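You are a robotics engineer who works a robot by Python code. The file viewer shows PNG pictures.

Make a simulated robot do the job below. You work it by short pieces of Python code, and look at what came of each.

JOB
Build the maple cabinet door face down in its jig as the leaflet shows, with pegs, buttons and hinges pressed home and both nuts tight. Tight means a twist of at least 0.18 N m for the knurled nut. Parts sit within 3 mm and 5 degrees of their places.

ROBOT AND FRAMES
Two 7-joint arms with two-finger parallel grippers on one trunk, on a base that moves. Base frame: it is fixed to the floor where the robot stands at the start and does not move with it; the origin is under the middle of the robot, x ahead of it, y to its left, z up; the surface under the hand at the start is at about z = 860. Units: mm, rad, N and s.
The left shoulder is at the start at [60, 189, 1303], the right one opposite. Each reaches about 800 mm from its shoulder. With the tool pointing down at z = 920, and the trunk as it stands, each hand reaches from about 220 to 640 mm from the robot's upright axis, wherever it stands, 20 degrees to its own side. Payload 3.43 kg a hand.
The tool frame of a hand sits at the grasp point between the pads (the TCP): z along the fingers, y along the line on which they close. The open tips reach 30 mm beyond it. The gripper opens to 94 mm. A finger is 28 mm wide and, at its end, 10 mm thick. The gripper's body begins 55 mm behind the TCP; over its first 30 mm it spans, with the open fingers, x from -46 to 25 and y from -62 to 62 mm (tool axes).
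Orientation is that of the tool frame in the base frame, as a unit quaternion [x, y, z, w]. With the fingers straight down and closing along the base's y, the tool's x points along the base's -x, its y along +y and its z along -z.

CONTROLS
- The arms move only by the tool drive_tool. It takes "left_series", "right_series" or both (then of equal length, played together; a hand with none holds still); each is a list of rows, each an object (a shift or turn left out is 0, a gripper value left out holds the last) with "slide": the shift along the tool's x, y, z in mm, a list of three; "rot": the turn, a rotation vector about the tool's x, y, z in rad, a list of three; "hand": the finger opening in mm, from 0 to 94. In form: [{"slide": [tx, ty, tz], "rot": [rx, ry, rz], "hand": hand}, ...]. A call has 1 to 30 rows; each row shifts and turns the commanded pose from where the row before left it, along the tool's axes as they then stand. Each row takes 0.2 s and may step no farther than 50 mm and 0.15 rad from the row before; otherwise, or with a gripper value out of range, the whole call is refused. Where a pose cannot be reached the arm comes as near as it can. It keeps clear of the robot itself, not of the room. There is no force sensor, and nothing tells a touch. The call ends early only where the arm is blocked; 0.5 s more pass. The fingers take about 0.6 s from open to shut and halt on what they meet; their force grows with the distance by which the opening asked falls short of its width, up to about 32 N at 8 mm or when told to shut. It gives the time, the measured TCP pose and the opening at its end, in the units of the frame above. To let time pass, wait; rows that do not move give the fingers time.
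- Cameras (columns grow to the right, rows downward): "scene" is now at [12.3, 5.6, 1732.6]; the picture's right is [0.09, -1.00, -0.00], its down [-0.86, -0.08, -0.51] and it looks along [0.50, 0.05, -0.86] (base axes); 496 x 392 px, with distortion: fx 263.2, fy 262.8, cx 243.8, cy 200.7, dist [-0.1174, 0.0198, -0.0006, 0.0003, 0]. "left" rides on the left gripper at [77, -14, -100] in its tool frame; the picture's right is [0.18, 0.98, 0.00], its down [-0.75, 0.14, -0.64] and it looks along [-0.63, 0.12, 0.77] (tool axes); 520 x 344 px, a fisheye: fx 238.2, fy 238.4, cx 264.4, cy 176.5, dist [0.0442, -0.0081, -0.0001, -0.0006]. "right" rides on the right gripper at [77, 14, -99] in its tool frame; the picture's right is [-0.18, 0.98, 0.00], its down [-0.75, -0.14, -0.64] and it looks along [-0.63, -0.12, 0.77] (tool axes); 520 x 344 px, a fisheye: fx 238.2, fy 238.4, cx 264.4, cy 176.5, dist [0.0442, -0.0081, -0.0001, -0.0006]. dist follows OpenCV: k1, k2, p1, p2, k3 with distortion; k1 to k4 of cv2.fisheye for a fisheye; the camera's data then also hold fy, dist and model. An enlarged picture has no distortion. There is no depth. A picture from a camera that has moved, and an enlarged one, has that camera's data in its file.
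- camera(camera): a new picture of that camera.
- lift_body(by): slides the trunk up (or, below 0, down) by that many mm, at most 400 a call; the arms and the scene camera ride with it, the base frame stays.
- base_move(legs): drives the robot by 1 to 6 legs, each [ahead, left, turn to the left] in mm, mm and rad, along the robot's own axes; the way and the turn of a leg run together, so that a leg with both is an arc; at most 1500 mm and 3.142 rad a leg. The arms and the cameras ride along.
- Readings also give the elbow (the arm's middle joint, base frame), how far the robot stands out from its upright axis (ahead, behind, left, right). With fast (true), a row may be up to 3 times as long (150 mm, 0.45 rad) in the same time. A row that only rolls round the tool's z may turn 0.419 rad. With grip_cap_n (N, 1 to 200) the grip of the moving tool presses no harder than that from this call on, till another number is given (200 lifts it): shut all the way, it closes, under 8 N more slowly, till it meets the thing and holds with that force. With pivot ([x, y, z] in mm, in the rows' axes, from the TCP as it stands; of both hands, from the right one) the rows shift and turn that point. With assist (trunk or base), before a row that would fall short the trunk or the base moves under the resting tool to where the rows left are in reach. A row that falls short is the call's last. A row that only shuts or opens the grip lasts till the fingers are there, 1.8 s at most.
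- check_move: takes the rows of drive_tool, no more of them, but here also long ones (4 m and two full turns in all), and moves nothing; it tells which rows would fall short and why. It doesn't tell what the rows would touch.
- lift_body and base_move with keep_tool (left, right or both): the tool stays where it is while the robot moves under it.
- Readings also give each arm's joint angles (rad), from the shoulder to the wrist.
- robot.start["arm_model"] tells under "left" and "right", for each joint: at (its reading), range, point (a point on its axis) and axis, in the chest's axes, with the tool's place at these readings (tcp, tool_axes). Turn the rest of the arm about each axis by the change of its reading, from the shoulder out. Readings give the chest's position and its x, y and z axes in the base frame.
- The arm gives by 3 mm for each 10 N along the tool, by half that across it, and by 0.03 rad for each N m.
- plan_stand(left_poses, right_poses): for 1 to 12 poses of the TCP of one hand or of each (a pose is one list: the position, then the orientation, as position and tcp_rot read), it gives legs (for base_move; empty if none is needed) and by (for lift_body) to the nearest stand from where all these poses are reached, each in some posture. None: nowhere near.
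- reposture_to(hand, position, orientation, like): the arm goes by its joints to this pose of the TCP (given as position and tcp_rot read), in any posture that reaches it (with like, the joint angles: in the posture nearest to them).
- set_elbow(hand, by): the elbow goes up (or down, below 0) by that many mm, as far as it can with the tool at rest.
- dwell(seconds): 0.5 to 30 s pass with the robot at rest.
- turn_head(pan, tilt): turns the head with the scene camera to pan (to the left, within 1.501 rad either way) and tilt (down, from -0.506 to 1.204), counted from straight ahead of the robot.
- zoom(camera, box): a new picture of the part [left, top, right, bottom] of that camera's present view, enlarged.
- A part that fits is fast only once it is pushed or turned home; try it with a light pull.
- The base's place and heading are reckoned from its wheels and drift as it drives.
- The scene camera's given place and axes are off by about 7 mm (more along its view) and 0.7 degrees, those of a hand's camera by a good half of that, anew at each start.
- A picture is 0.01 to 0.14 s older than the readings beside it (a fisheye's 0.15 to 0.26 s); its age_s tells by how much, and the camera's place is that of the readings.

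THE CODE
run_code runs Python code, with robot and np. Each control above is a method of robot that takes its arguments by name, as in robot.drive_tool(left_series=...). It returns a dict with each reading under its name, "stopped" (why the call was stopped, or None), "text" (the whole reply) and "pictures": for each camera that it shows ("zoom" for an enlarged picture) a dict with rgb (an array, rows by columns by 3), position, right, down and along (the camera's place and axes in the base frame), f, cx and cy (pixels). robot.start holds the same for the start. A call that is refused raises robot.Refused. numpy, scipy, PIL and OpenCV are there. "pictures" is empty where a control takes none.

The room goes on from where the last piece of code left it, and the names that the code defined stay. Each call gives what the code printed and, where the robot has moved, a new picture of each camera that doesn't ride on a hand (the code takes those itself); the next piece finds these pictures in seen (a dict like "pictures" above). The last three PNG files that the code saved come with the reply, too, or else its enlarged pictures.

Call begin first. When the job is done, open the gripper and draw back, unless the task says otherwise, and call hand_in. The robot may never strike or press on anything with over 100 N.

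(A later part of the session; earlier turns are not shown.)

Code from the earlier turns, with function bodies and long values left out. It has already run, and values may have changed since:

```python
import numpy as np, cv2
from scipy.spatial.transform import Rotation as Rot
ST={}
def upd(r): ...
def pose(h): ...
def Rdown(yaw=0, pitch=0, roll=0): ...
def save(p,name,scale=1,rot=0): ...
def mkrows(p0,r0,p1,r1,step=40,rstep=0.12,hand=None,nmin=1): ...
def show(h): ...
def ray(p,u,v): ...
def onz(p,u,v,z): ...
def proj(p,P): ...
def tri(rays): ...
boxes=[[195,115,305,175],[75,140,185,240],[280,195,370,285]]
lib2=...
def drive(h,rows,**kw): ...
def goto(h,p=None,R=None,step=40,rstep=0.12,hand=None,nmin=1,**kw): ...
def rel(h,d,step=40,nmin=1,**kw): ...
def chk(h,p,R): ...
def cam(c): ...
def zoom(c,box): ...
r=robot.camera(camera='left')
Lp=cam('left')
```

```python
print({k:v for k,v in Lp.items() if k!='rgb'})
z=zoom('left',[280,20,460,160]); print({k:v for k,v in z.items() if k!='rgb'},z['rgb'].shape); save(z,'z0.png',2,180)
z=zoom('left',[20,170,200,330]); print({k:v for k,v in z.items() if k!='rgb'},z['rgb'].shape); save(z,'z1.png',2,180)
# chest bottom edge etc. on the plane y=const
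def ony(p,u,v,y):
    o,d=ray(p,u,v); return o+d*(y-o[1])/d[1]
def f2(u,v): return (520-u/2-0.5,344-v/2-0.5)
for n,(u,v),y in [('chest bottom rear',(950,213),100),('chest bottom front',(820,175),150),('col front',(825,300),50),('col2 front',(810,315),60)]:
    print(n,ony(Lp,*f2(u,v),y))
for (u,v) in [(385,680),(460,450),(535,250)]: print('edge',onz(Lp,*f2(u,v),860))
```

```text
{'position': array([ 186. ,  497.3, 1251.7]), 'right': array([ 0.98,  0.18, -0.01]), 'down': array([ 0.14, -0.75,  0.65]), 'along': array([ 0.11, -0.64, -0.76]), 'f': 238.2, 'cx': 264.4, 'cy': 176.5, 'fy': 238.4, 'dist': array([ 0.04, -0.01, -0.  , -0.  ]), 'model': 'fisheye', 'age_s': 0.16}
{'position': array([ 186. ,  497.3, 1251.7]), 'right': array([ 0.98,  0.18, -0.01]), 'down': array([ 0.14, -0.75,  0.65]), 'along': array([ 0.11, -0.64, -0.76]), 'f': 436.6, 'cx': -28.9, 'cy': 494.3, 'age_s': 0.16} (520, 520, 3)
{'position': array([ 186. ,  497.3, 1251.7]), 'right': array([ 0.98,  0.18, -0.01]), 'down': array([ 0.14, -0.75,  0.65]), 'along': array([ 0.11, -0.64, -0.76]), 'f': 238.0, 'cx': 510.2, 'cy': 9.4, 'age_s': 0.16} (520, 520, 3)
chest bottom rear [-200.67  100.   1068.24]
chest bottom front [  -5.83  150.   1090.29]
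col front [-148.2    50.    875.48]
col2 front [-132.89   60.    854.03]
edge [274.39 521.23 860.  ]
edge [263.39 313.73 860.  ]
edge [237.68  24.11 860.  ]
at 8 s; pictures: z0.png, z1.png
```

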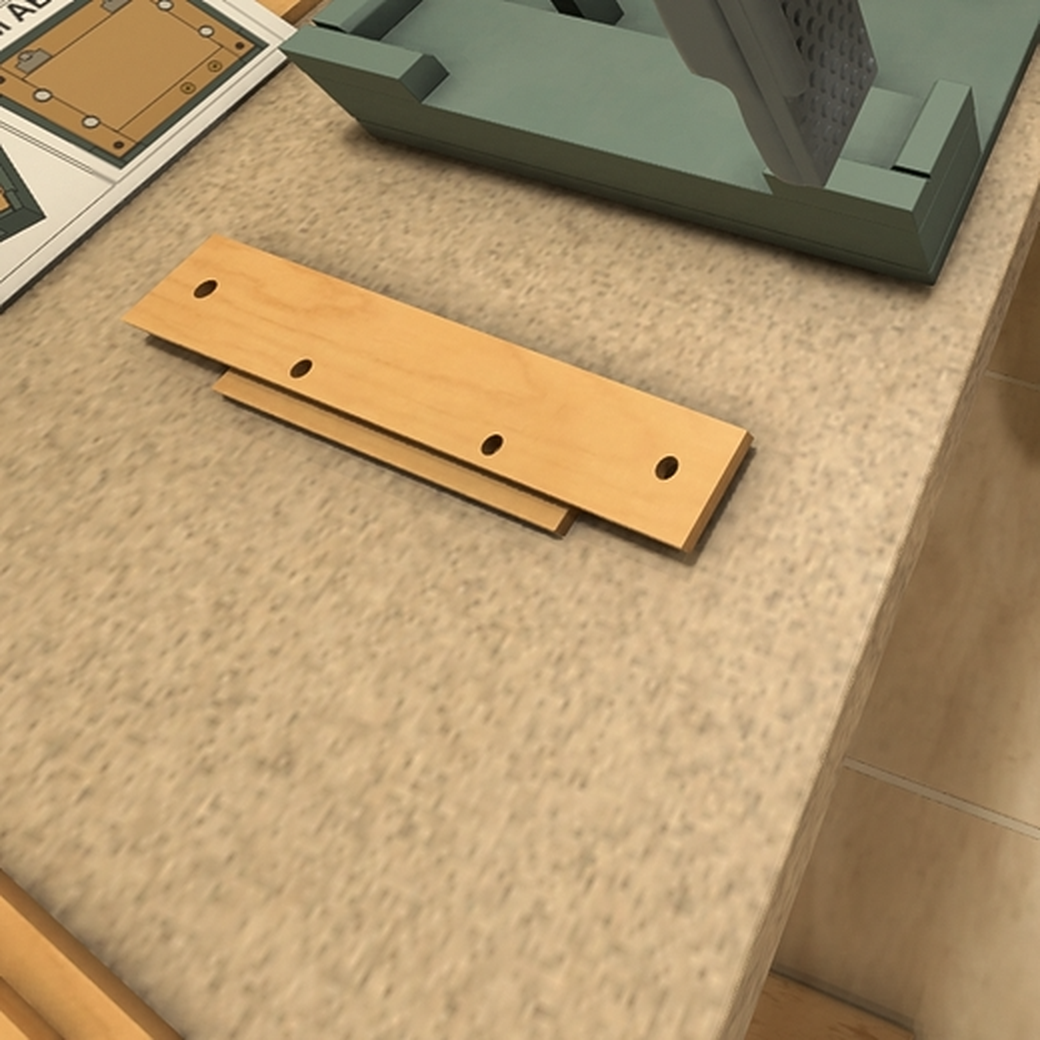

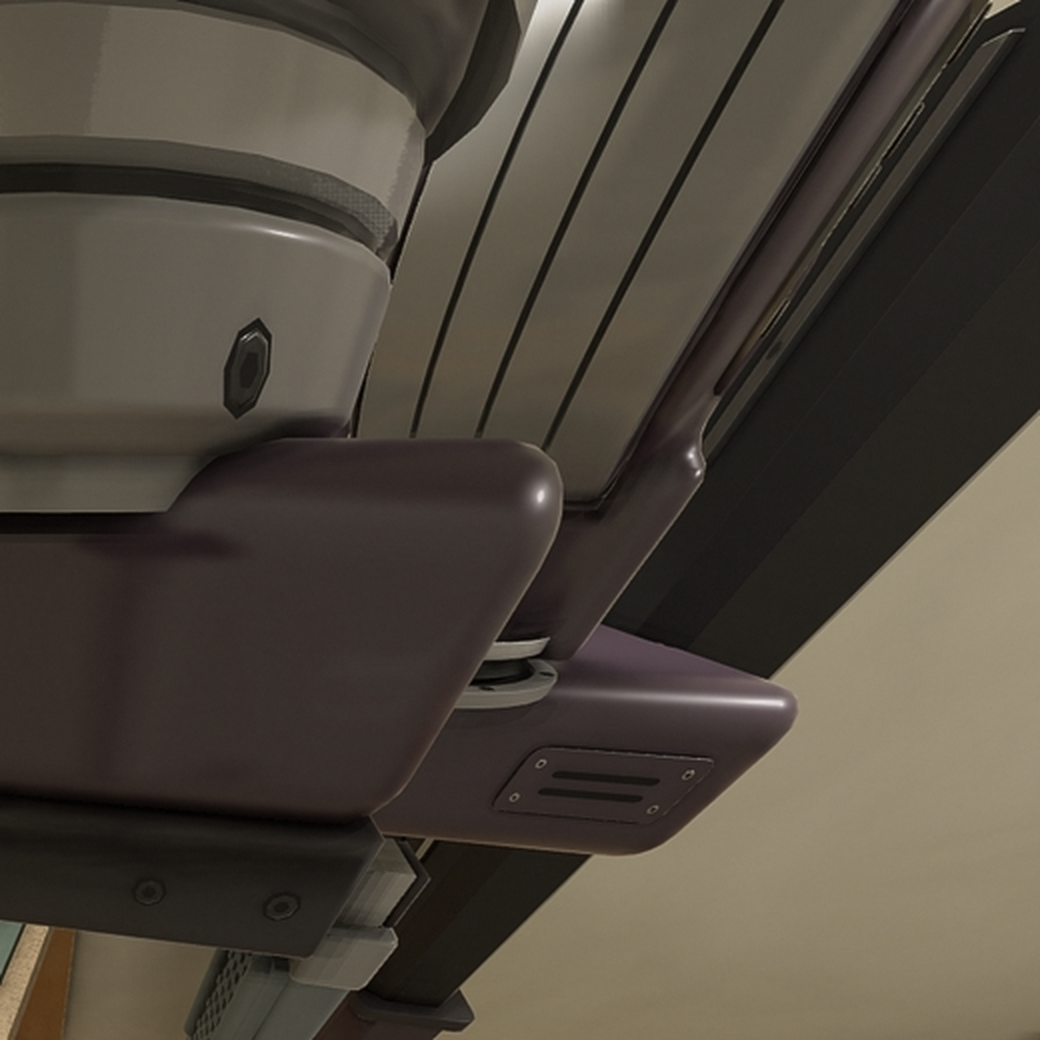

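```python
lib3 = r'''
import pickle
def ortho(p,x0,x1,y0,y1,z,res=0.5):
    # picture with base +x up and +y to the left
    xs=np.arange(x1,x0,-res); ys=np.arange(y1,y0,-res)
    X,Y=np.meshgrid(xs,ys,indexing='ij')
    P=np.stack([X.ravel(),Y.ravel(),np.full(X.size,z)],1)
    uv=proj(p,P).astype(np.float32)
    front=((P-np.array(p['position']))@np.array(p['along']))>1
    uv[~front]=-100
    m=uv.reshape(X.shape+(2,))
    im=cv2.remap(p['rgb'],m[...,0],m[...,1],cv2.INTER_CUBIC,borderValue=0)
    H,W=p['rgb'].shape[:2]
    ok=(m[...,0]>1)&(m[...,0]<W-2)&(m[...,1]>1)&(m[...,1]<H-2)
    return im,ok
def tiles(c,boxes):
    return [zoom(c,b) for b in boxes]
TB=[[150,10,270,110],[260,10,380,110],[205,90,325,190]]
'''
open('/workdir/lib3.py','w').write(lib3)
exec(lib3)
cal={'left':[],'right':[]}
posesL=[([400,470,1020],(-70,0,0)),([380,450,990],(-30,0,0)),([380,470,1060],(0,0,0)),([400,480,990],(0,20,0)),([380,470,990],(0,-20,0)),([400,470,1000],(0,0,20)),([400,450,1000],(0,0,-20)),([420,440,1000],(45,0,0)),([450,420,1020],(90,0,0)),([480,420,1000],(90,15,0))]
for P,a in posesL:
    t=chk('left',P,Rdown(*a))
    if not t.startswith('every row'):
        print(P,a,t); continue
    goto('left',P,Rdown(*a)); robot.dwell(seconds=0.5); show('left')
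    cal['left'].append(dict(full=cam('left'),tiles=tiles('left',TB),st=dict(ST)))
ims=[np.rot90(v['full']['rgb'],2) for v in cal['left']]
while len(ims)%3: ims.append(ims[0]*0)
save(np.vstack([np.hstack(ims[i:i+3]) for i in range(0,len(ims),3)]),'m.png')
```

```text
left [ 400.8  469.1 1019.3] ypr [-70.05   0.25  -0.04] gap 94.1 t 10.1 stopped None
left [380.5 452.6 991. ] ypr [-30.02   0.03   0.11] gap 94.1 t 12.3 stopped None
left [ 379.7  470.9 1059.9] ypr [ 0.46 -0.23 -0.  ] gap 94.1 t 14.2 stopped None
left [399.6 480.9 989.6] ypr [-0.58 20.39  0.01] gap 94.1 t 15.8 stopped None
left [380.5 467.  990.4] ypr [  0.48 -20.39  -0.09] gap 94.1 t 18.3 stopped None
left [ 399.6  470.2 1000.1] ypr [-0.32  0.17 19.7 ] gap 94.1 t 20.6 stopped None
[400, 450, 1000] (0, 0, -20) left hand would fall short: row 1, 2, 3 (row 1: joint 7 at its end (1 is at the shoulder); short by 3.0 mm and 0.105 rad; another posture of the arm reaches the last pose; with assist the robot looks for a place from which the rows are in reach)
[420, 440, 1000] (45, 0, 0) left hand would fall short: row 3 (row 3: joint 3, 5 at its end (1 is at the shoulder); short by 8.0 mm and 0.192 rad; another posture of the arm reaches the last pose; with assist the robot looks for a place from which the rows are in reach)
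[450, 420, 1020] (90, 0, 0) left hand would fall short: row 5, 6 (row 5: joint 5 at its end (1 is at the shoulder); short by 11.0 mm and 0.244 rad; another posture of the arm reaches the last pose; with assist the robot looks for a place from which the rows are in reach)
[480, 420, 1000] (90, 15, 0) left hand would fall short: row 3, 4, 5, 6 (row 3: joint 3, 5 at its end (1 is at the shoulder); short by 6.0 mm and 0.087 rad; another posture of the arm reaches the last pose; with assist the robot looks for a place from which the rows are in reach)
at 21 s; pictures: scene, m.png
```

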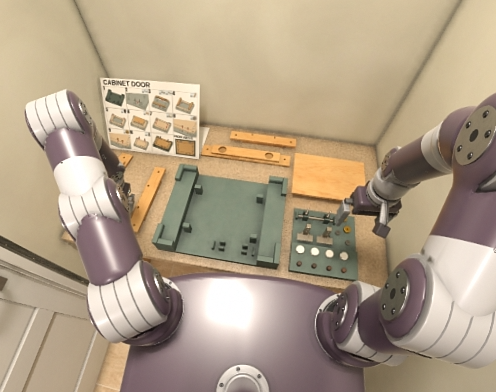

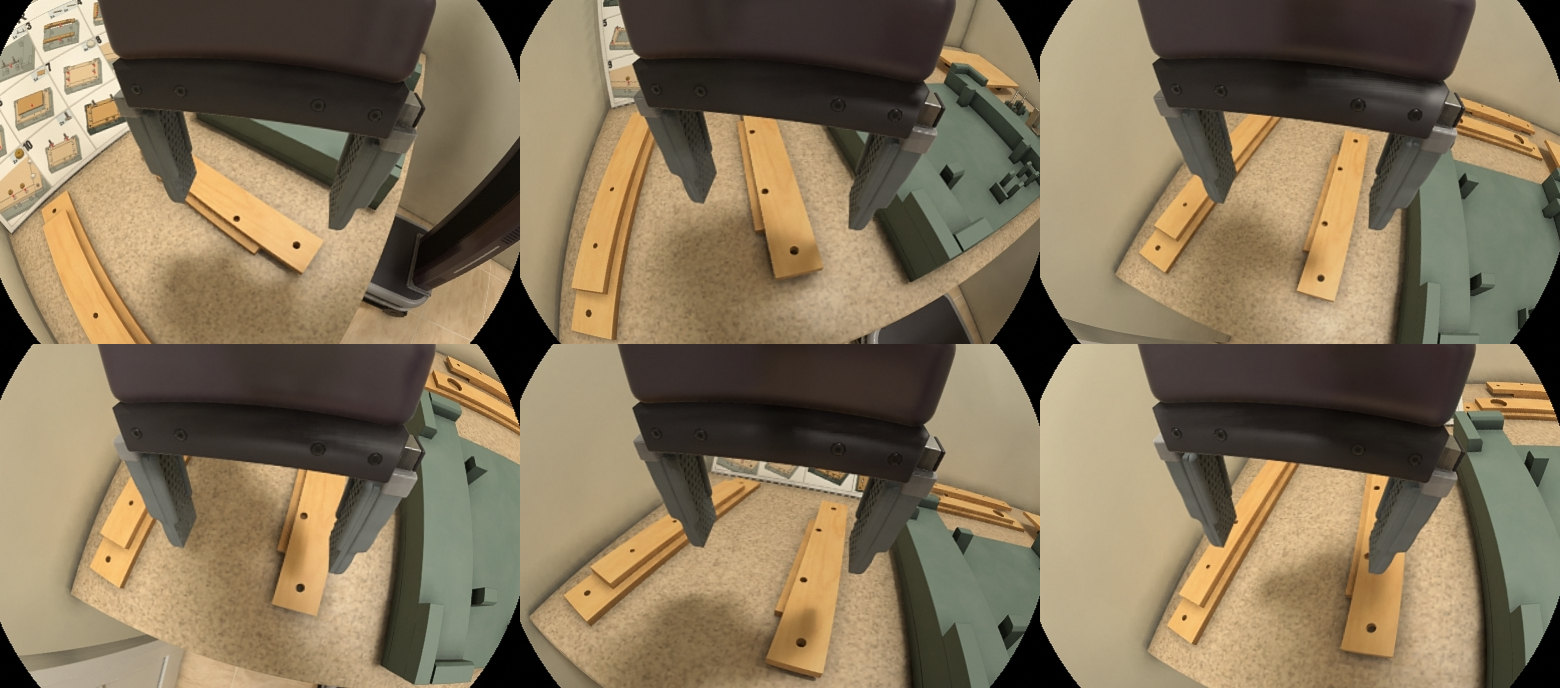

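```python
def info(h): print('   q',ST[h+'_joint angles'],'elbow',ST[h+'_elbow'],'chest',ST['chest position'],'out',ST['stands out'])
info('left')
print(chk('left',[400,450,1020],Rdown(0)))
goto('left',[400,450,1020],Rdown(0)); show('left'); info('left')
```

```text
q [0.56, 1.262, -0.422, 2.03, 1.836, -0.3, -2.442] elbow [306.8, 345.5, 1444.4] chest [1.8, 0.7, 1315.8] out [453.0, 230.0, 535.0, 321.0]
left hand would fall short: row 1, 2 (row 1: joint 7 at its end (1 is at the shoulder); short by 4.0 mm and 0.035 rad; another posture of the arm reaches the last pose; with assist the robot looks for a place from which the rows are in reach)
left [ 400.7  462.8 1005.6] ypr [ 0.11 -0.01 12.63] gap 94.1 t 22.3 stopped None
   q [0.593, 1.178, -0.318, 1.963, 2.365, -0.264, -2.986] elbow [299.6, 352.7, 1455.9] chest [1.6, 0.7, 1315.8] out [445.0, 230.0, 525.0, 321.0]
at 22 s; pictures: scene
```

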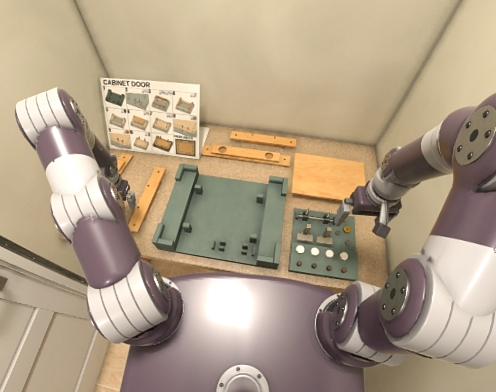

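```python
lib4 = r'''
from scipy.optimize import least_squares
AM=robot.start['arm_model']
def fk(h,q,chest=None,axes=None,allpts=False):
    m=AM[h]; R=np.eye(3); t=np.zeros(3); pts=[]
    for i in range(7):
        a=np.array(m['axis'][i]);a=a/np.linalg.norm(a);c=np.array(m['point'][i])
        pts.append(R@c+t)
        Ri=Rot.from_rotvec(a*(q[i]-m['at'][i])).as_matrix()
        t=t+R@(c-Ri@c); R=R@Ri
    p=R@np.array(m['tcp'])+t; Rt=R@np.array(m['tool_axes']).T
    C=np.array(ST['chest position'] if chest is None else chest); A=np.array(ST['chest axes'] if axes is None else axes).T
    if allpts: return np.array(pts+[p])@A.T+C
    return A@p+C, Rot.from_matrix(A@Rt)
def ik(h,P,R,q0=None,chest=None,axes=None,w=0.02,margin=0.03):
    rg=np.array(AM[h]['range'])
    if q0 is None: q0=ST[h+'_joint angles']
    q0=np.clip(np.array(q0,float),rg[:,0]+margin+1e-3,rg[:,1]-margin-1e-3)
    def f(q):
        p,r=fk(h,q,chest,axes)
        return np.r_[(p-P)/10,(r*R.inv()).as_rotvec()*30,w*(q-q0)]
    s=least_squares(f,q0,bounds=(rg[:,0]+margin,rg[:,1]-margin))
    e=f(s.x)
    return s.x,np.linalg.norm(e[:3])*10,np.degrees(np.linalg.norm(e[3:6])/30)
def info(h): print('   q',ST[h+'_joint angles'],'elbow',ST[h+'_elbow'],'chest',ST['chest position'],'out',ST['stands out'])
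def repost(h,P,R,like):
    r=upd(robot.reposture_to(hand=h,position=[float(x) for x in P],orientation=R.as_quat().tolist(),like=[float(x) for x in like]))
    if r['stopped']: print('STOPPED',r['stopped'])
    return r
'''
open('/workdir/lib4.py','w').write(lib4)
exec(lib4)
for v in cal['left']:
    s=v['st']; p,r=fk('left',s['left_joint angles'],s['chest position'],s['chest axes'])
    print(s['left_joint angles'],p-np.array(s['left_position']),np.degrees((r*Rot.from_quat(s['left_tcp_rot']).inv()).as_rotvec()))
q,e1,e2=ik('left',np.array([380,430,1080]),Rdown(0),[0.6,0.5,0.3,1.9,0,0.4,-0.6]); print(q,e1,e2)
goto('left',[380,430,1080]); show('left'); info('left')
repost('left',[380,430,1080],Rdown(0),q); show('left'); info('left')
```

```text
[0.688, 0.826, 0.321, 1.48, -0.007, 0.513, -1.904] [-2.37  1.12  0.89] [-0.07 -0.05  0.03]
[0.686, 0.822, 0.391, 1.538, -0.002, 0.389, -1.206] [-1.71 -0.46  0.45] [-0.08  0.02  0.12]
[0.724, 0.684, 0.333, 1.58, 0.005, 0.541, -0.721] [-2.18  0.34  1.05] [-0.03 -0.01 -0.04]
[0.616, 1.133, 0.201, 1.141, -0.248, 0.97, -0.452] [-1.92 -0.12 -0.14] [ 0.01 -0.21  0.11]
[0.841, 0.552, 0.881, 1.353, 1.178, 0.284, -1.965] [ 1.1   0.27 -0.68] [-0.04  0.01 -0.06]
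[0.56, 1.262, -0.422, 2.03, 1.836, -0.3, -2.442] [-0.78  0.47 -0.55] [-0.   -0.15 -0.05]
[ 0.64  0.66  0.27  1.74 -0.    0.48 -0.64] 5.246652608009485e-05 9.171731951735852e-06
left [ 383.4  436.6 1063.1] ypr [ 0.09 -0.24 12.86] gap 94.1 t 23.4 stopped None
   q [0.56, 0.972, -0.304, 2.14, 2.409, -0.283, -2.997] elbow [278.9, 325.2, 1505.5] chest [1.9, 0.8, 1315.8] out [428.0, 230.0, 499.0, 321.0]
left [ 378.5  429.4 1077.9] ypr [-0.11  0.11 -0.23] gap 94.1 t 26.5 stopped None
   q [0.649, 1.012, -0.478, 2.136, 0.005, 0.475, -0.654] elbow [253.4, 339.4, 1508.1] chest [1.4, 0.2, 1305.5] out [434.0, 230.0, 492.0, 321.0]
at 26 s; pictures: scene
```

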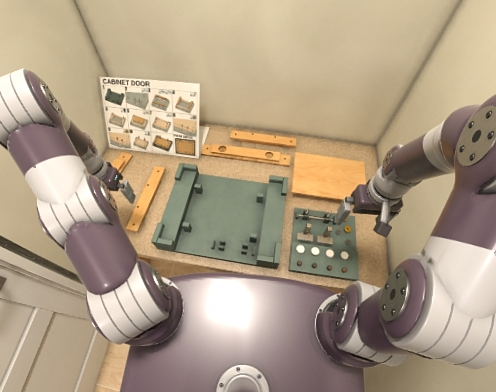

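```python
print(fk('left',q,allpts=True)[3])
r=upd(robot.set_elbow(hand='left',by=25)); print(r['text'][:200]); show('left'); info('left')
```

```text
[ 255.9   336.63 1499.15]
time_s: 27.1
left_position: [380.2, 431.0, 1080.2]
left_tcp_rot: [0.001, 1.0, -0.002, 0.0]
left_finger_gap: 94.1
left_joint angles: [0.649, 1.009, -0.48, 2.136, 0.005, 0.476, -0.654]
left_elbow: [255.
left [ 380.2  431.  1080.2] ypr [-0.11 -0.   -0.23] gap 94.1 t 27.1 stopped None
   q [0.649, 1.009, -0.48, 2.136, 0.005, 0.476, -0.654] elbow [255.8, 337.9, 1512.7] chest [1.4, 0.2, 1305.8] out [434.0, 230.0, 492.0, 321.0]
at 27 s; pictures: scene
```

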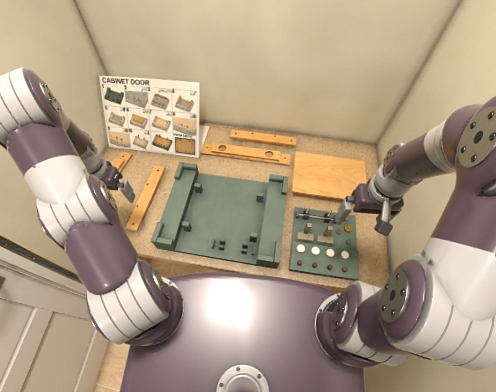

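```python
r=upd(robot.set_elbow(hand='left',by=-20)); show('left'); info('left'); print(r['stopped'])
```

```text
left [ 379.9  430.8 1080.5] ypr [-0.11 -0.   -0.23] gap 94.1 t 28.9 stopped None
   q [0.649, 0.942, -0.48, 2.14, 0.005, 0.538, -0.654] elbow [242.8, 328.6, 1498.3] chest [1.4, 0.6, 1280.5] out [434.0, 230.0, 492.0, 321.0]
None
at 29 s; pictures: scene
```

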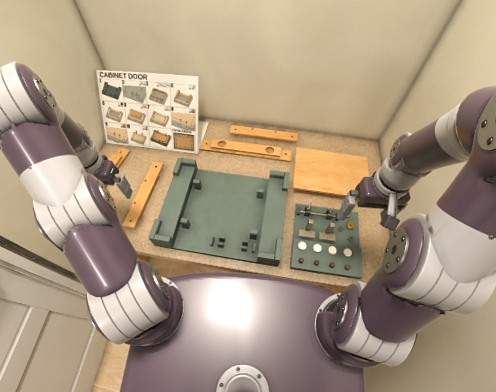

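```python
r=upd(robot.lift_body(by=22)); show('left'); info('left'); show('right')
q,e1,e2=ik('left',np.array([330,400,1120]),Rdown(0),[0.6,0.3,0.4,1.9,0,0.4,-0.6]); print(q,e1,e2)
r=repost('left',[330,400,1120],Rdown(0),q); show('left'); info('left'); print(r['text'])
```

```text
left [ 379.6  429.4 1100.3] ypr [-0.11 -0.   -0.23] gap 94.1 t 29.8 stopped None
   q [0.648, 0.925, -0.44, 2.121, 0.005, 0.538, -0.654] elbow [240.1, 327.7, 1520.8] chest [1.1, 0.2, 1301.5] out [436.0, 230.0, 492.0, 321.0]
right [ 321.9 -259.8 1188.7] ypr [0.   0.11 0.  ] gap 94.0 t 29.8 stopped None
[ 0.66  0.33  0.41  1.91 -0.    0.49 -0.66] 1.8905759764302266e-05 6.1447546763291175e-06
left [ 330.4  400.2 1120.7] ypr [-0.11 -0.   -0.23] gap 94.1 t 31.8 stopped None
   q [0.667, 0.759, -0.48, 2.384, 0.005, 0.478, -0.674] elbow [204.8, 304.5, 1550.7] chest [1.2, 0.5, 1292.0] out [385.0, 230.0, 463.0, 322.0]
time_s: 31.8
left_position: [330.4, 400.2, 1120.7]
left_tcp_rot: [0.001, 1.0, -0.002, 0.0]
left_finger_gap: 94.1
left_joint angles: [0.667, 0.759, -0.48, 2.384, 0.005, 0.478, -0.674]
left_elbow: [204.8, 304.5, 1550.7]
right_position: [321.6, -260.0, 1188.9]
right_tcp_rot: [0.0, 1.0, 0.0, -0.001]
right_finger_gap: 94.0
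right_joint angles: [0.267, 0.295, -0.23, 2.487, 0.0, 0.588, -0.269]
right_elbow: [147.1, -212.9, 1599.6]
trunk travel left (down, up): [-865.0, 125.0]
robot x, y, heading: [4.6, 1.1, 0.001]
stands out: [385.0, 230.0, 463.0, 322.0]
chest position: [1.2, 0.5, 1292.0]
chest axes: [[1.0, 0.0, -0.0013], [0.0, 1.0, -0.0005], [0.0013, 0.0005, 1.0]]
head pan, tilt: [0.091, 1.038]
at 32 s; pictures: scene
```

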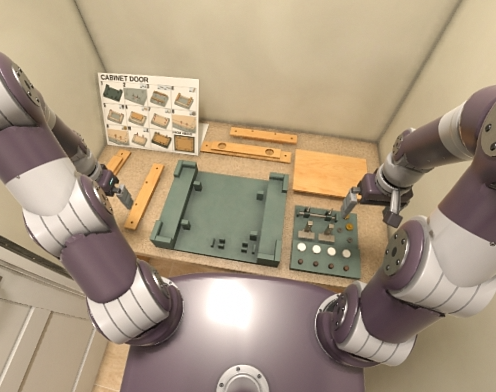

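```python
def calviews(h,poses):
    for P,a in poses:
        t=chk(h,P,Rdown(*a))
        if not t.startswith('every row'):
            print(P,a,t); continue
        goto(h,P,Rdown(*a)); upd(robot.dwell(seconds=0.5)); show(h); info(h)
        cal[h].append(dict(full=cam(h),tiles=tiles(h,TB),st=dict(ST)))
calviews('left',[([420,450,1000],(45,0,0)),([450,440,1020],(90,0,0)),([470,440,1000],(90,10,0)),([450,450,960],(130,0,0)),([400,480,950],(20,0,0))])
goto('left',[300,420,1120],Rdown(0))
calviews('right',[([400,-260,1080],(0,0,0)),([400,-260,1010],(45,0,0)),([400,-280,1020],(90,0,0)),([420,-240,1020],(0,15,0)),([380,-250,1010],(0,-12,0)),([400,-220,1010],(-45,0,0)),([400,-200,1030],(-90,0,0)),([480,-120,1030],(-45,0,0)),([480,-150,1000],(0,0,0))])
ims=[np.rot90(v['full']['rgb'],2) for v in cal['right']]
while len(ims)%3: ims.append(ims[0]*0)
save(np.vstack([np.hstack(ims[i:i+3]) for i in range(0,len(ims),3)]),'m.png')
pickle.dump(cal,open('/workdir/cal.pkl','wb'))
```

```text
left [420.7 449.9 998.1] ypr [44.92 -0.15  0.06] gap 94.1 t 34.1 stopped None
   q [0.628, 1.236, -0.384, 1.831, -0.003, 0.456, 0.161] elbow [294.2, 361.6, 1428.6] chest [2.5, 0.9, 1300.5] out [475.0, 230.0, 505.0, 321.0]
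left [ 447.9  441.2 1021.7] ypr [90.08 -0.    0.32] gap 94.1 t 36.4 stopped None
   q [0.574, 1.208, -0.375, 1.752, -0.003, 0.56, 1.0] elbow [303.5, 344.7, 1438.6] chest [1.2, 1.2, 1300.8] out [511.0, 230.0, 493.0, 321.0]
left [ 470.2  439.1 1002.5] ypr [90.06  9.82 -0.24] gap 94.1 t 37.6 stopped None
   q [0.609, 1.349, -0.384, 1.518, 0.208, 0.764, 0.805] elbow [312.5, 363.9, 1399.5] chest [2.2, 0.1, 1299.3] out [533.0, 230.0, 531.0, 321.0]
left [451.3 449.4 957. ] ypr [129.69   0.35   0.21] gap 94.1 t 39.6 stopped None
   q [0.592, 1.347, -0.305, 1.606, 0.012, 0.494, 1.662] elbow [317.4, 361.0, 1385.2] chest [2.1, 0.0, 1299.3] out [537.0, 230.0, 503.0, 321.0]
left [399.2 480.8 949.8] ypr [20.39 -0.17  0.32] gap 94.1 t 43.9 stopped None
   q [0.707, 1.274, -0.201, 1.67, -0.012, 0.393, -0.34] elbow [296.4, 388.6, 1393.9] chest [1.8, 0.2, 1299.3] out [454.0, 230.0, 543.0, 321.0]
right [ 401.7 -259.5 1082.5] ypr [0.   0.11 0.  ] gap 94.0 t 48.0 stopped None
   q [0.209, 0.724, -0.119, 2.194, 0.002, 0.342, -0.209] elbow [278.6, -234.8, 1530.4] chest [2.0, -0.5, 1300.9] out [449.0, 230.0, 482.0, 322.0]
right [ 399.5 -260.6 1007.6] ypr [44.92  0.    0.  ] gap 94.0 t 50.5 stopped None
   q [0.209, 0.899, -0.024, 2.11, -0.005, 0.154, -0.988] elbow [321.1, -245.2, 1476.3] chest [2.0, -0.5, 1300.9] out [454.0, 230.0, 482.0, 327.0]
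right [ 398.6 -280.4 1019.4] ypr [90.   -0.08 -0.08] gap 94.0 t 52.8 stopped None
   q [0.267, 0.859, -0.012, 2.1, 0.014, 0.194, -1.852] elbow [312.5, -257.6, 1484.0] chest [1.9, -0.6, 1300.9] out [460.0, 230.0, 482.0, 385.0]
right [ 421.3 -239.7 1020.2] ypr [ 0.19 14.82 -0.32] gap 94.0 t 56.6 stopped None
   q [0.12, 0.967, -0.024, 1.812, -0.059, 0.644, -0.07] elbow [339.2, -224.6, 1452.3] chest [2.2, -0.4, 1300.9] out [519.0, 230.0, 482.0, 301.0]
right [ 379.4 -250.  1009.9] ypr [ -0.39 -11.82   0.39] gap 94.0 t 59.5 stopped None
   q [0.223, 0.099, 1.222, 1.557, 0.693, 0.08, -0.902] elbow [233.6, -227.8, 1463.9] chest [1.1, 2.0, 1301.0] out [411.0, 230.0, 482.0, 312.0]
right [ 398.4 -220.5 1009.3] ypr [-44.92  -0.3   -0.12] gap 94.0 t 62.9 stopped None
   q [0.093, 0.295, 1.063, 1.414, -0.012, 0.367, 0.702] elbow [264.7, -209.4, 1453.7] chest [2.8, 0.9, 1302.7] out [454.0, 230.0, 482.0, 275.0]
right [ 401.4 -199.5 1031.7] ypr [-90.   0.   0.] gap 94.0 t 65.2 stopped None
   q [0.035, 0.241, 1.03, 1.459, 0.002, 0.408, 1.532] elbow [262.7, -196.2, 1470.4] chest [2.8, 0.9, 1302.7] out [463.0, 230.0, 482.0, 256.0]
right [ 478.9 -120.4 1030.3] ypr [-44.92   0.19   0.17] gap 94.0 t 67.8 stopped None
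   q [-0.159, 0.518, 0.852, 1.171, 0.009, 0.6, 0.937] elbow [296.8, -151.7, 1439.8] chest [3.1, 1.2, 1302.7] out [534.0, 230.0, 482.0, 263.0]
right [ 480.3 -150.  1001.3] ypr [-0.23 -0.   -0.11] gap 94.0 t 70.2 stopped None
   q [-0.094, 0.593, 0.86, 1.145, -0.007, 0.543, 0.103] elbow [308.6, -163.1, 1417.6] chest [2.6, 1.5, 1302.6] out [526.0, 230.0, 482.0, 259.0]
at 70 s; pictures: scene, m.png
```

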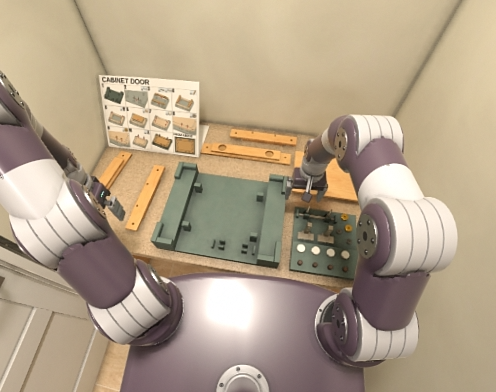

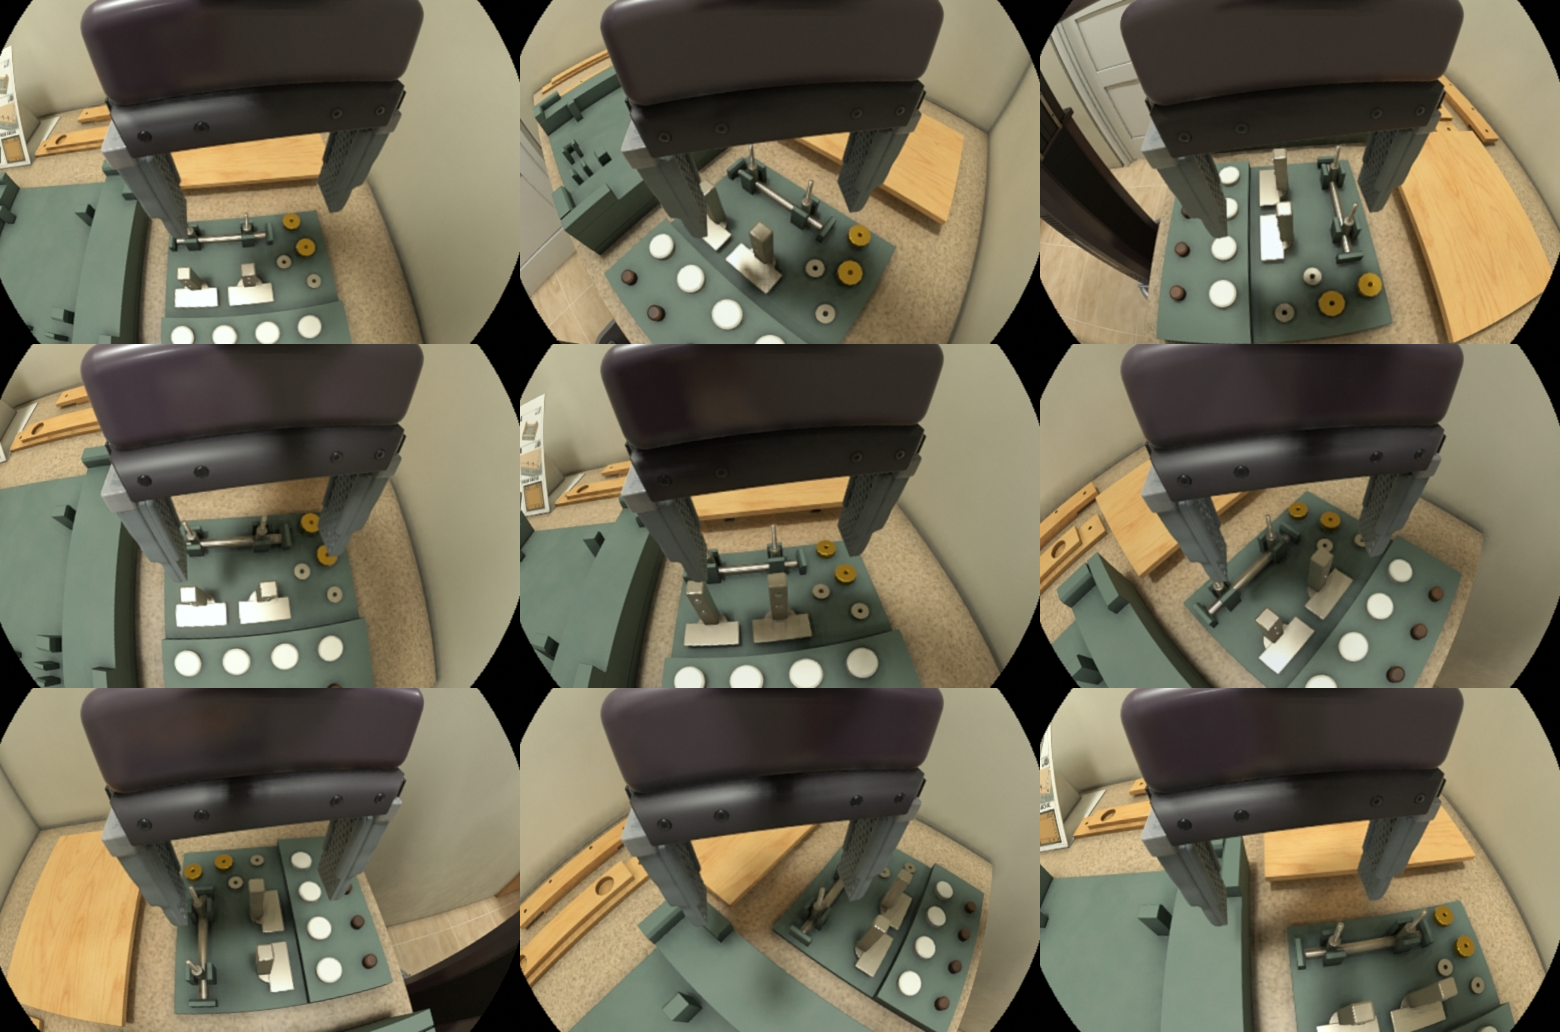

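```python
def hp(im):
    g=cv2.cvtColor(im,cv2.COLOR_RGB2GRAY).astype(np.float32)
    g=np.log(g+5)
    return cv2.GaussianBlur(g,(0,0),1.0)-cv2.GaussianBlur(g,(0,0),6)
def istable(im):
    f=cv2.GaussianBlur(im.astype(np.float32),(0,0),1.5)+1
    rg=f[...,0]/f[...,1]; gb=f[...,1]/f[...,2]
    return (rg>1.08)&(rg<1.32)&(gb>1.15)&(gb<1.62)&(f[...,0]>70)
box=(300,620,380,640);res=0.4
O=[]
for vi,v in enumerate(cal['left']):
    for t in v['tiles']:
        im,ok=ortho(t,*box,860,res); O.append((vi,t,im,ok&istable(im),hp(im)))
save(np.vstack([np.hstack([o[2]*(0.4+0.6*o[3][...,None]) for o in O[i:i+6]]) for i in (0,6)]).astype(np.uint8)[::2,::2],'m.png')
```

```text
at 70 s; pictures: m.png
```

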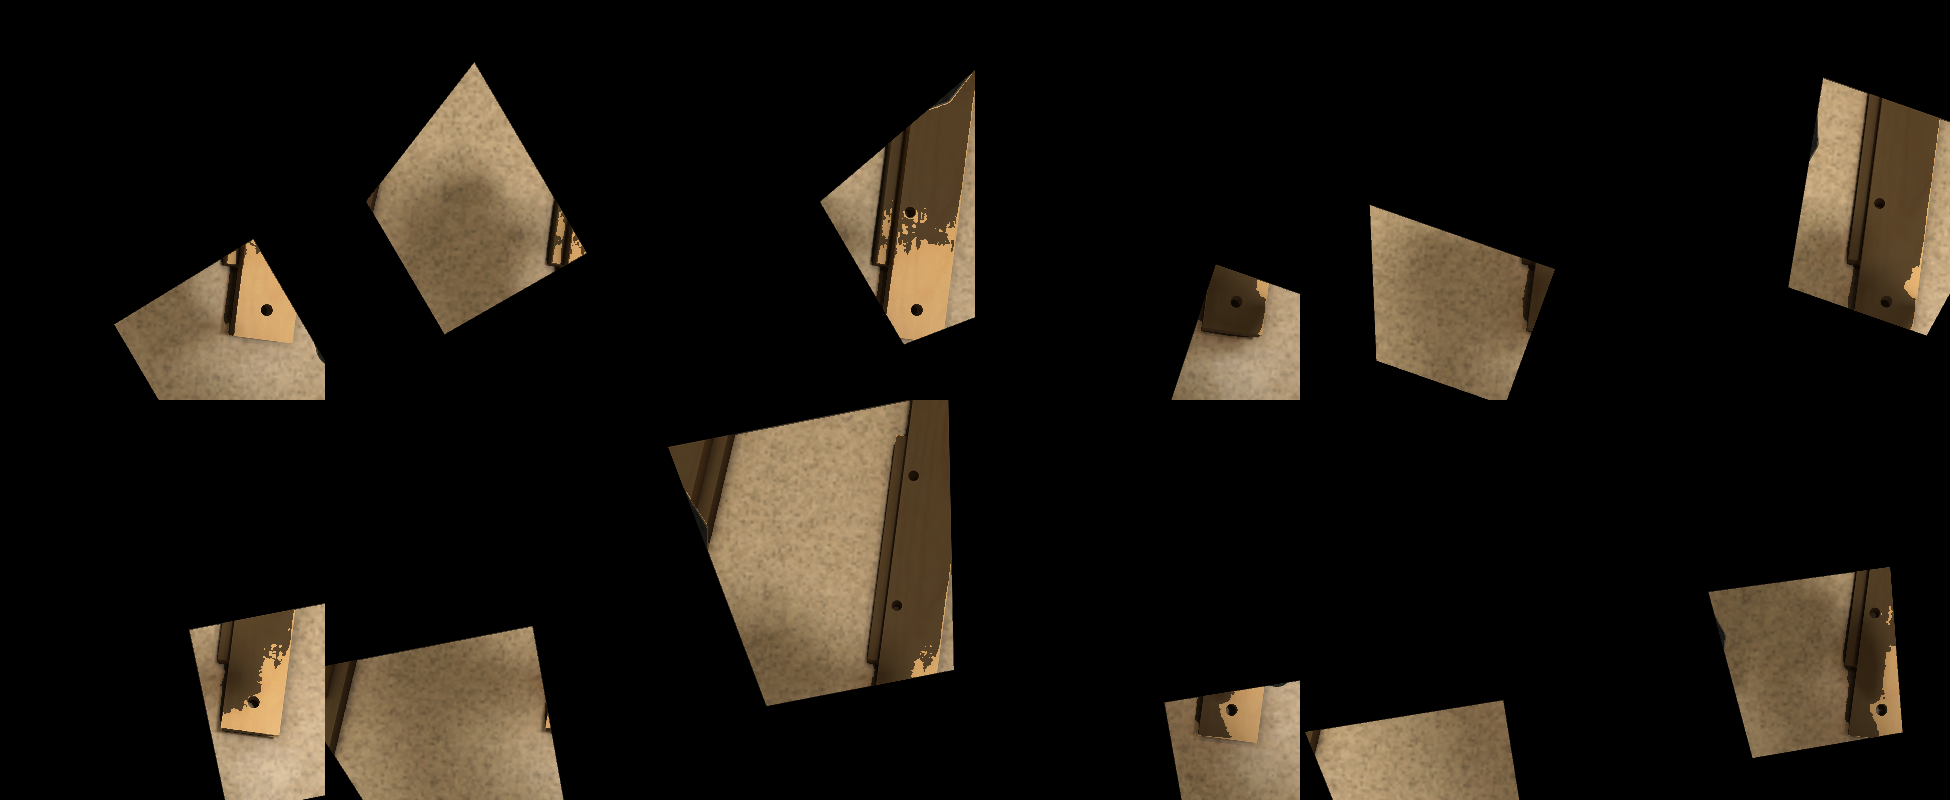

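```python
def subpix(m):
    _,mx,_,(j,i)=cv2.minMaxLoc(m)
    if not(0<i<m.shape[0]-1 and 0<j<m.shape[1]-1): return None
    di=0.5*(m[i-1,j]-m[i+1,j])/(m[i-1,j]-2*m[i,j]+m[i+1,j]); dj=0.5*(m[i,j-1]-m[i,j+1])/(m[i,j-1]-2*m[i,j]+m[i,j+1])
    return i+di,j+dj,mx
def matchtracks(O,box,res,z,h=28,s=18,gs=40,thr=0.6):
    tracks=[]
    H,W=O[0][3].shape
    for i in range(h+s,H-h-s,gs):
        for j in range(h+s,W-h-s,gs):
            good=[o for o in O if o[3][i-h-4:i+h+5,j-h-4:j+h+5].mean()>0.98]
            if len(set(o[0] for o in good))<3: continue
            ref=min(good,key=lambda o:np.linalg.norm(o[1]['position']-np.array([box[1]-i*res,box[3]-j*res,z])))
            T=ref[4][i-h:i+h+1,j-h:j+h+1]; tr=[];used=set()
            for o in good:
                if o[0] in used: continue
                S=(o[4]*o[3])[i-h-s:i+h+s+1,j-h-s:j+h+s+1].astype(np.float32)
                m=subpix(cv2.matchTemplate(S,T,cv2.TM_CCOEFF_NORMED))
                if m is None or m[2]<thr: continue
                P=np.array([box[1]-(i+m[0]-s)*res,box[3]-(j+m[1]-s)*res,z]); d=P-o[1]['position']
                tr.append((o[0],d/np.linalg.norm(d))); used.add(o[0])
            if len(tr)>=3: tracks.append(tr)
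    return tracks
def camM(p): 
    M=np.stack([p['right'],p['down'],p['along']],1).astype(float); u,_,vt=np.linalg.svd(M); return u@vt
def BA(views,tracks,sig_t=0.4,sig_r=0.0012,sig_obs=0.001,plane=None):
    Ms=np.array([camM(v['full']) for v in views]); Cs=np.array([v['full']['position'] for v in views])
    obs=[(k,vi,Ms[vi].T@d) for k,tr in enumerate(tracks) for vi,d in tr]
    K=np.array([o[0] for o in obs]);V=np.array([o[1] for o in obs]);D=np.array([o[2] for o in obs])
    X0=np.array([tri([(Cs[vi],d) for vi,d in tr])[0] for tr in tracks])
    nv=len(views)
    def cams(x):
        dM=Rot.from_rotvec(x[3:6]).as_matrix(); e=x[6:6+6*nv].reshape(nv,6)
        return Cs+Ms@x[:3]+e[:,:3], Rot.from_rotvec(e[:,3:]).as_matrix()@Ms@dM, e
    def f(x):
        C,M,e=cams(x); X=x[6+6*nv:].reshape(-1,3)
        d=np.einsum('nji,nj->ni',M[V],X[K]-C[V]); d/=np.linalg.norm(d,axis=1)[:,None]
        r=(d-D)/sig_obs
        n=np.linalg.norm(r,axis=1,keepdims=True); r=r*np.sqrt(np.log1p((n/2)**2)*4)/np.maximum(n,1e-9)
        return np.r_[r.ravel(),(e[:,:3]/sig_t).ravel(),(e[:,3:]/sig_r).ravel(),x[:3]/5,x[3:6]/0.01]
    x0=np.r_[np.zeros(6+6*nv),X0.ravel()]
    sc=np.r_[1,1,1,.003,.003,.003,np.tile([1,1,1,.003,.003,.003],nv),np.ones(X0.size)]
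    s=least_squares(f,x0,x_scale=sc,max_nfev=60)
    cov=np.linalg.inv(s.jac.T@s.jac)
    x=s.x; C,M,e=cams(x)
    print('mount dt',x[:3],'+-',np.sqrt(np.diag(cov)[:3]),'dr deg',np.degrees(x[3:6]),'+-',np.degrees(np.sqrt(np.diag(cov)[3:6])))
    print('per view',np.c_[e[:,:3],np.degrees(e[:,3:])])
    print('rms obs (mrad)',np.sqrt(np.mean(s.fun[:3*len(K)]**2)*1.5)*sig_obs*1000,'n',len(K))
    return x[:6],x[6+6*nv:].reshape(-1,3)
tr=matchtracks(O,box,res,860); print(len(tr))
mL,X=BA(cal['left'],tr)
A=np.c_[X[:,:2]-X[:,:2].mean(0),np.ones(len(X))]; c=np.linalg.lstsq(A,X[:,2],rcond=None)[0]; print(c*[1000,1000,1],np.std(A@c-X[:,2]))
```

```text
104
mount dt [ 1.31 -2.33 -7.34] +- [0.48 0.59 0.89] dr deg [-0.26  0.16 -0.56] +- [0.07 0.13 0.15]
per view [[-0.35 -0.42 -0.44 -0.06  0.06  0.01]
 [-0.26  0.24  0.21  0.03  0.01  0.04]
 [-0.07 -0.48  0.02 -0.06  0.02 -0.03]
 [ 0.6   0.26  0.25  0.04 -0.09 -0.02]
 [ 0.1   0.02 -0.05  0.01 -0.   -0.01]
 [ 0.01  0.3   0.34  0.05 -0.01  0.03]
 [-0.2  -0.41  0.07 -0.03  0.03 -0.05]
 [-0.25  0.66 -0.34  0.03  0.    0.05]
 [-0.1  -0.06  0.01 -0.01  0.01  0.01]
 [ 0.59 -0.34  0.18 -0.02 -0.04 -0.03]
 [-0.07  0.22 -0.26  0.01  0.03 -0.03]]
rms obs (mrad) 0.19703460178690824 n 582
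[ -2.61 -11.76 859.13] 1.6938907948320017
at 70 s; pictures: none, as the robot has not moved
```

```python
for it in range(5):
    rr=A@c-X[:,2]; g=np.abs(rr-np.median(rr))<max(0.5,2.5*1.48*np.median(np.abs(rr-np.median(rr))))
    c=np.linalg.lstsq(A[g],X[g,2],rcond=None)[0]
print(c*[1000,1000,1],np.std((A@c-X[:,2])[g]),g.sum())
ims=[np.rot90(t['rgb'],2) for v in cal['right'][1:5] for t in v['tiles']]
print([i.shape for i in ims])
def grid(ims,n,name='m.png',scale=1):
    H=max(i.shape[0] for i in ims);W=max(i.shape[1] for i in ims)
    ims=[np.pad(i,((0,H-i.shape[0]),(0,W-i.shape[1]),(0,0))) for i in ims]
    while len(ims)%n: ims.append(ims[0]*0)
    save(np.vstack([np.hstack(ims[i:i+n]) for i in range(0,len(ims),n)]),name,scale)
grid(ims,3)
```

```text
[  0.19  -0.01 858.93] 0.09473188733628778 101
[(520, 520, 3), (520, 520, 3), (520, 520, 3), (520, 520, 3), (520, 520, 3), (520, 520, 3), (520, 520, 3), (520, 520, 3), (520, 520, 3), (520, 520, 3), (520, 520, 3), (520, 520, 3)]
at 70 s; pictures: none, as the robot has not moved
```

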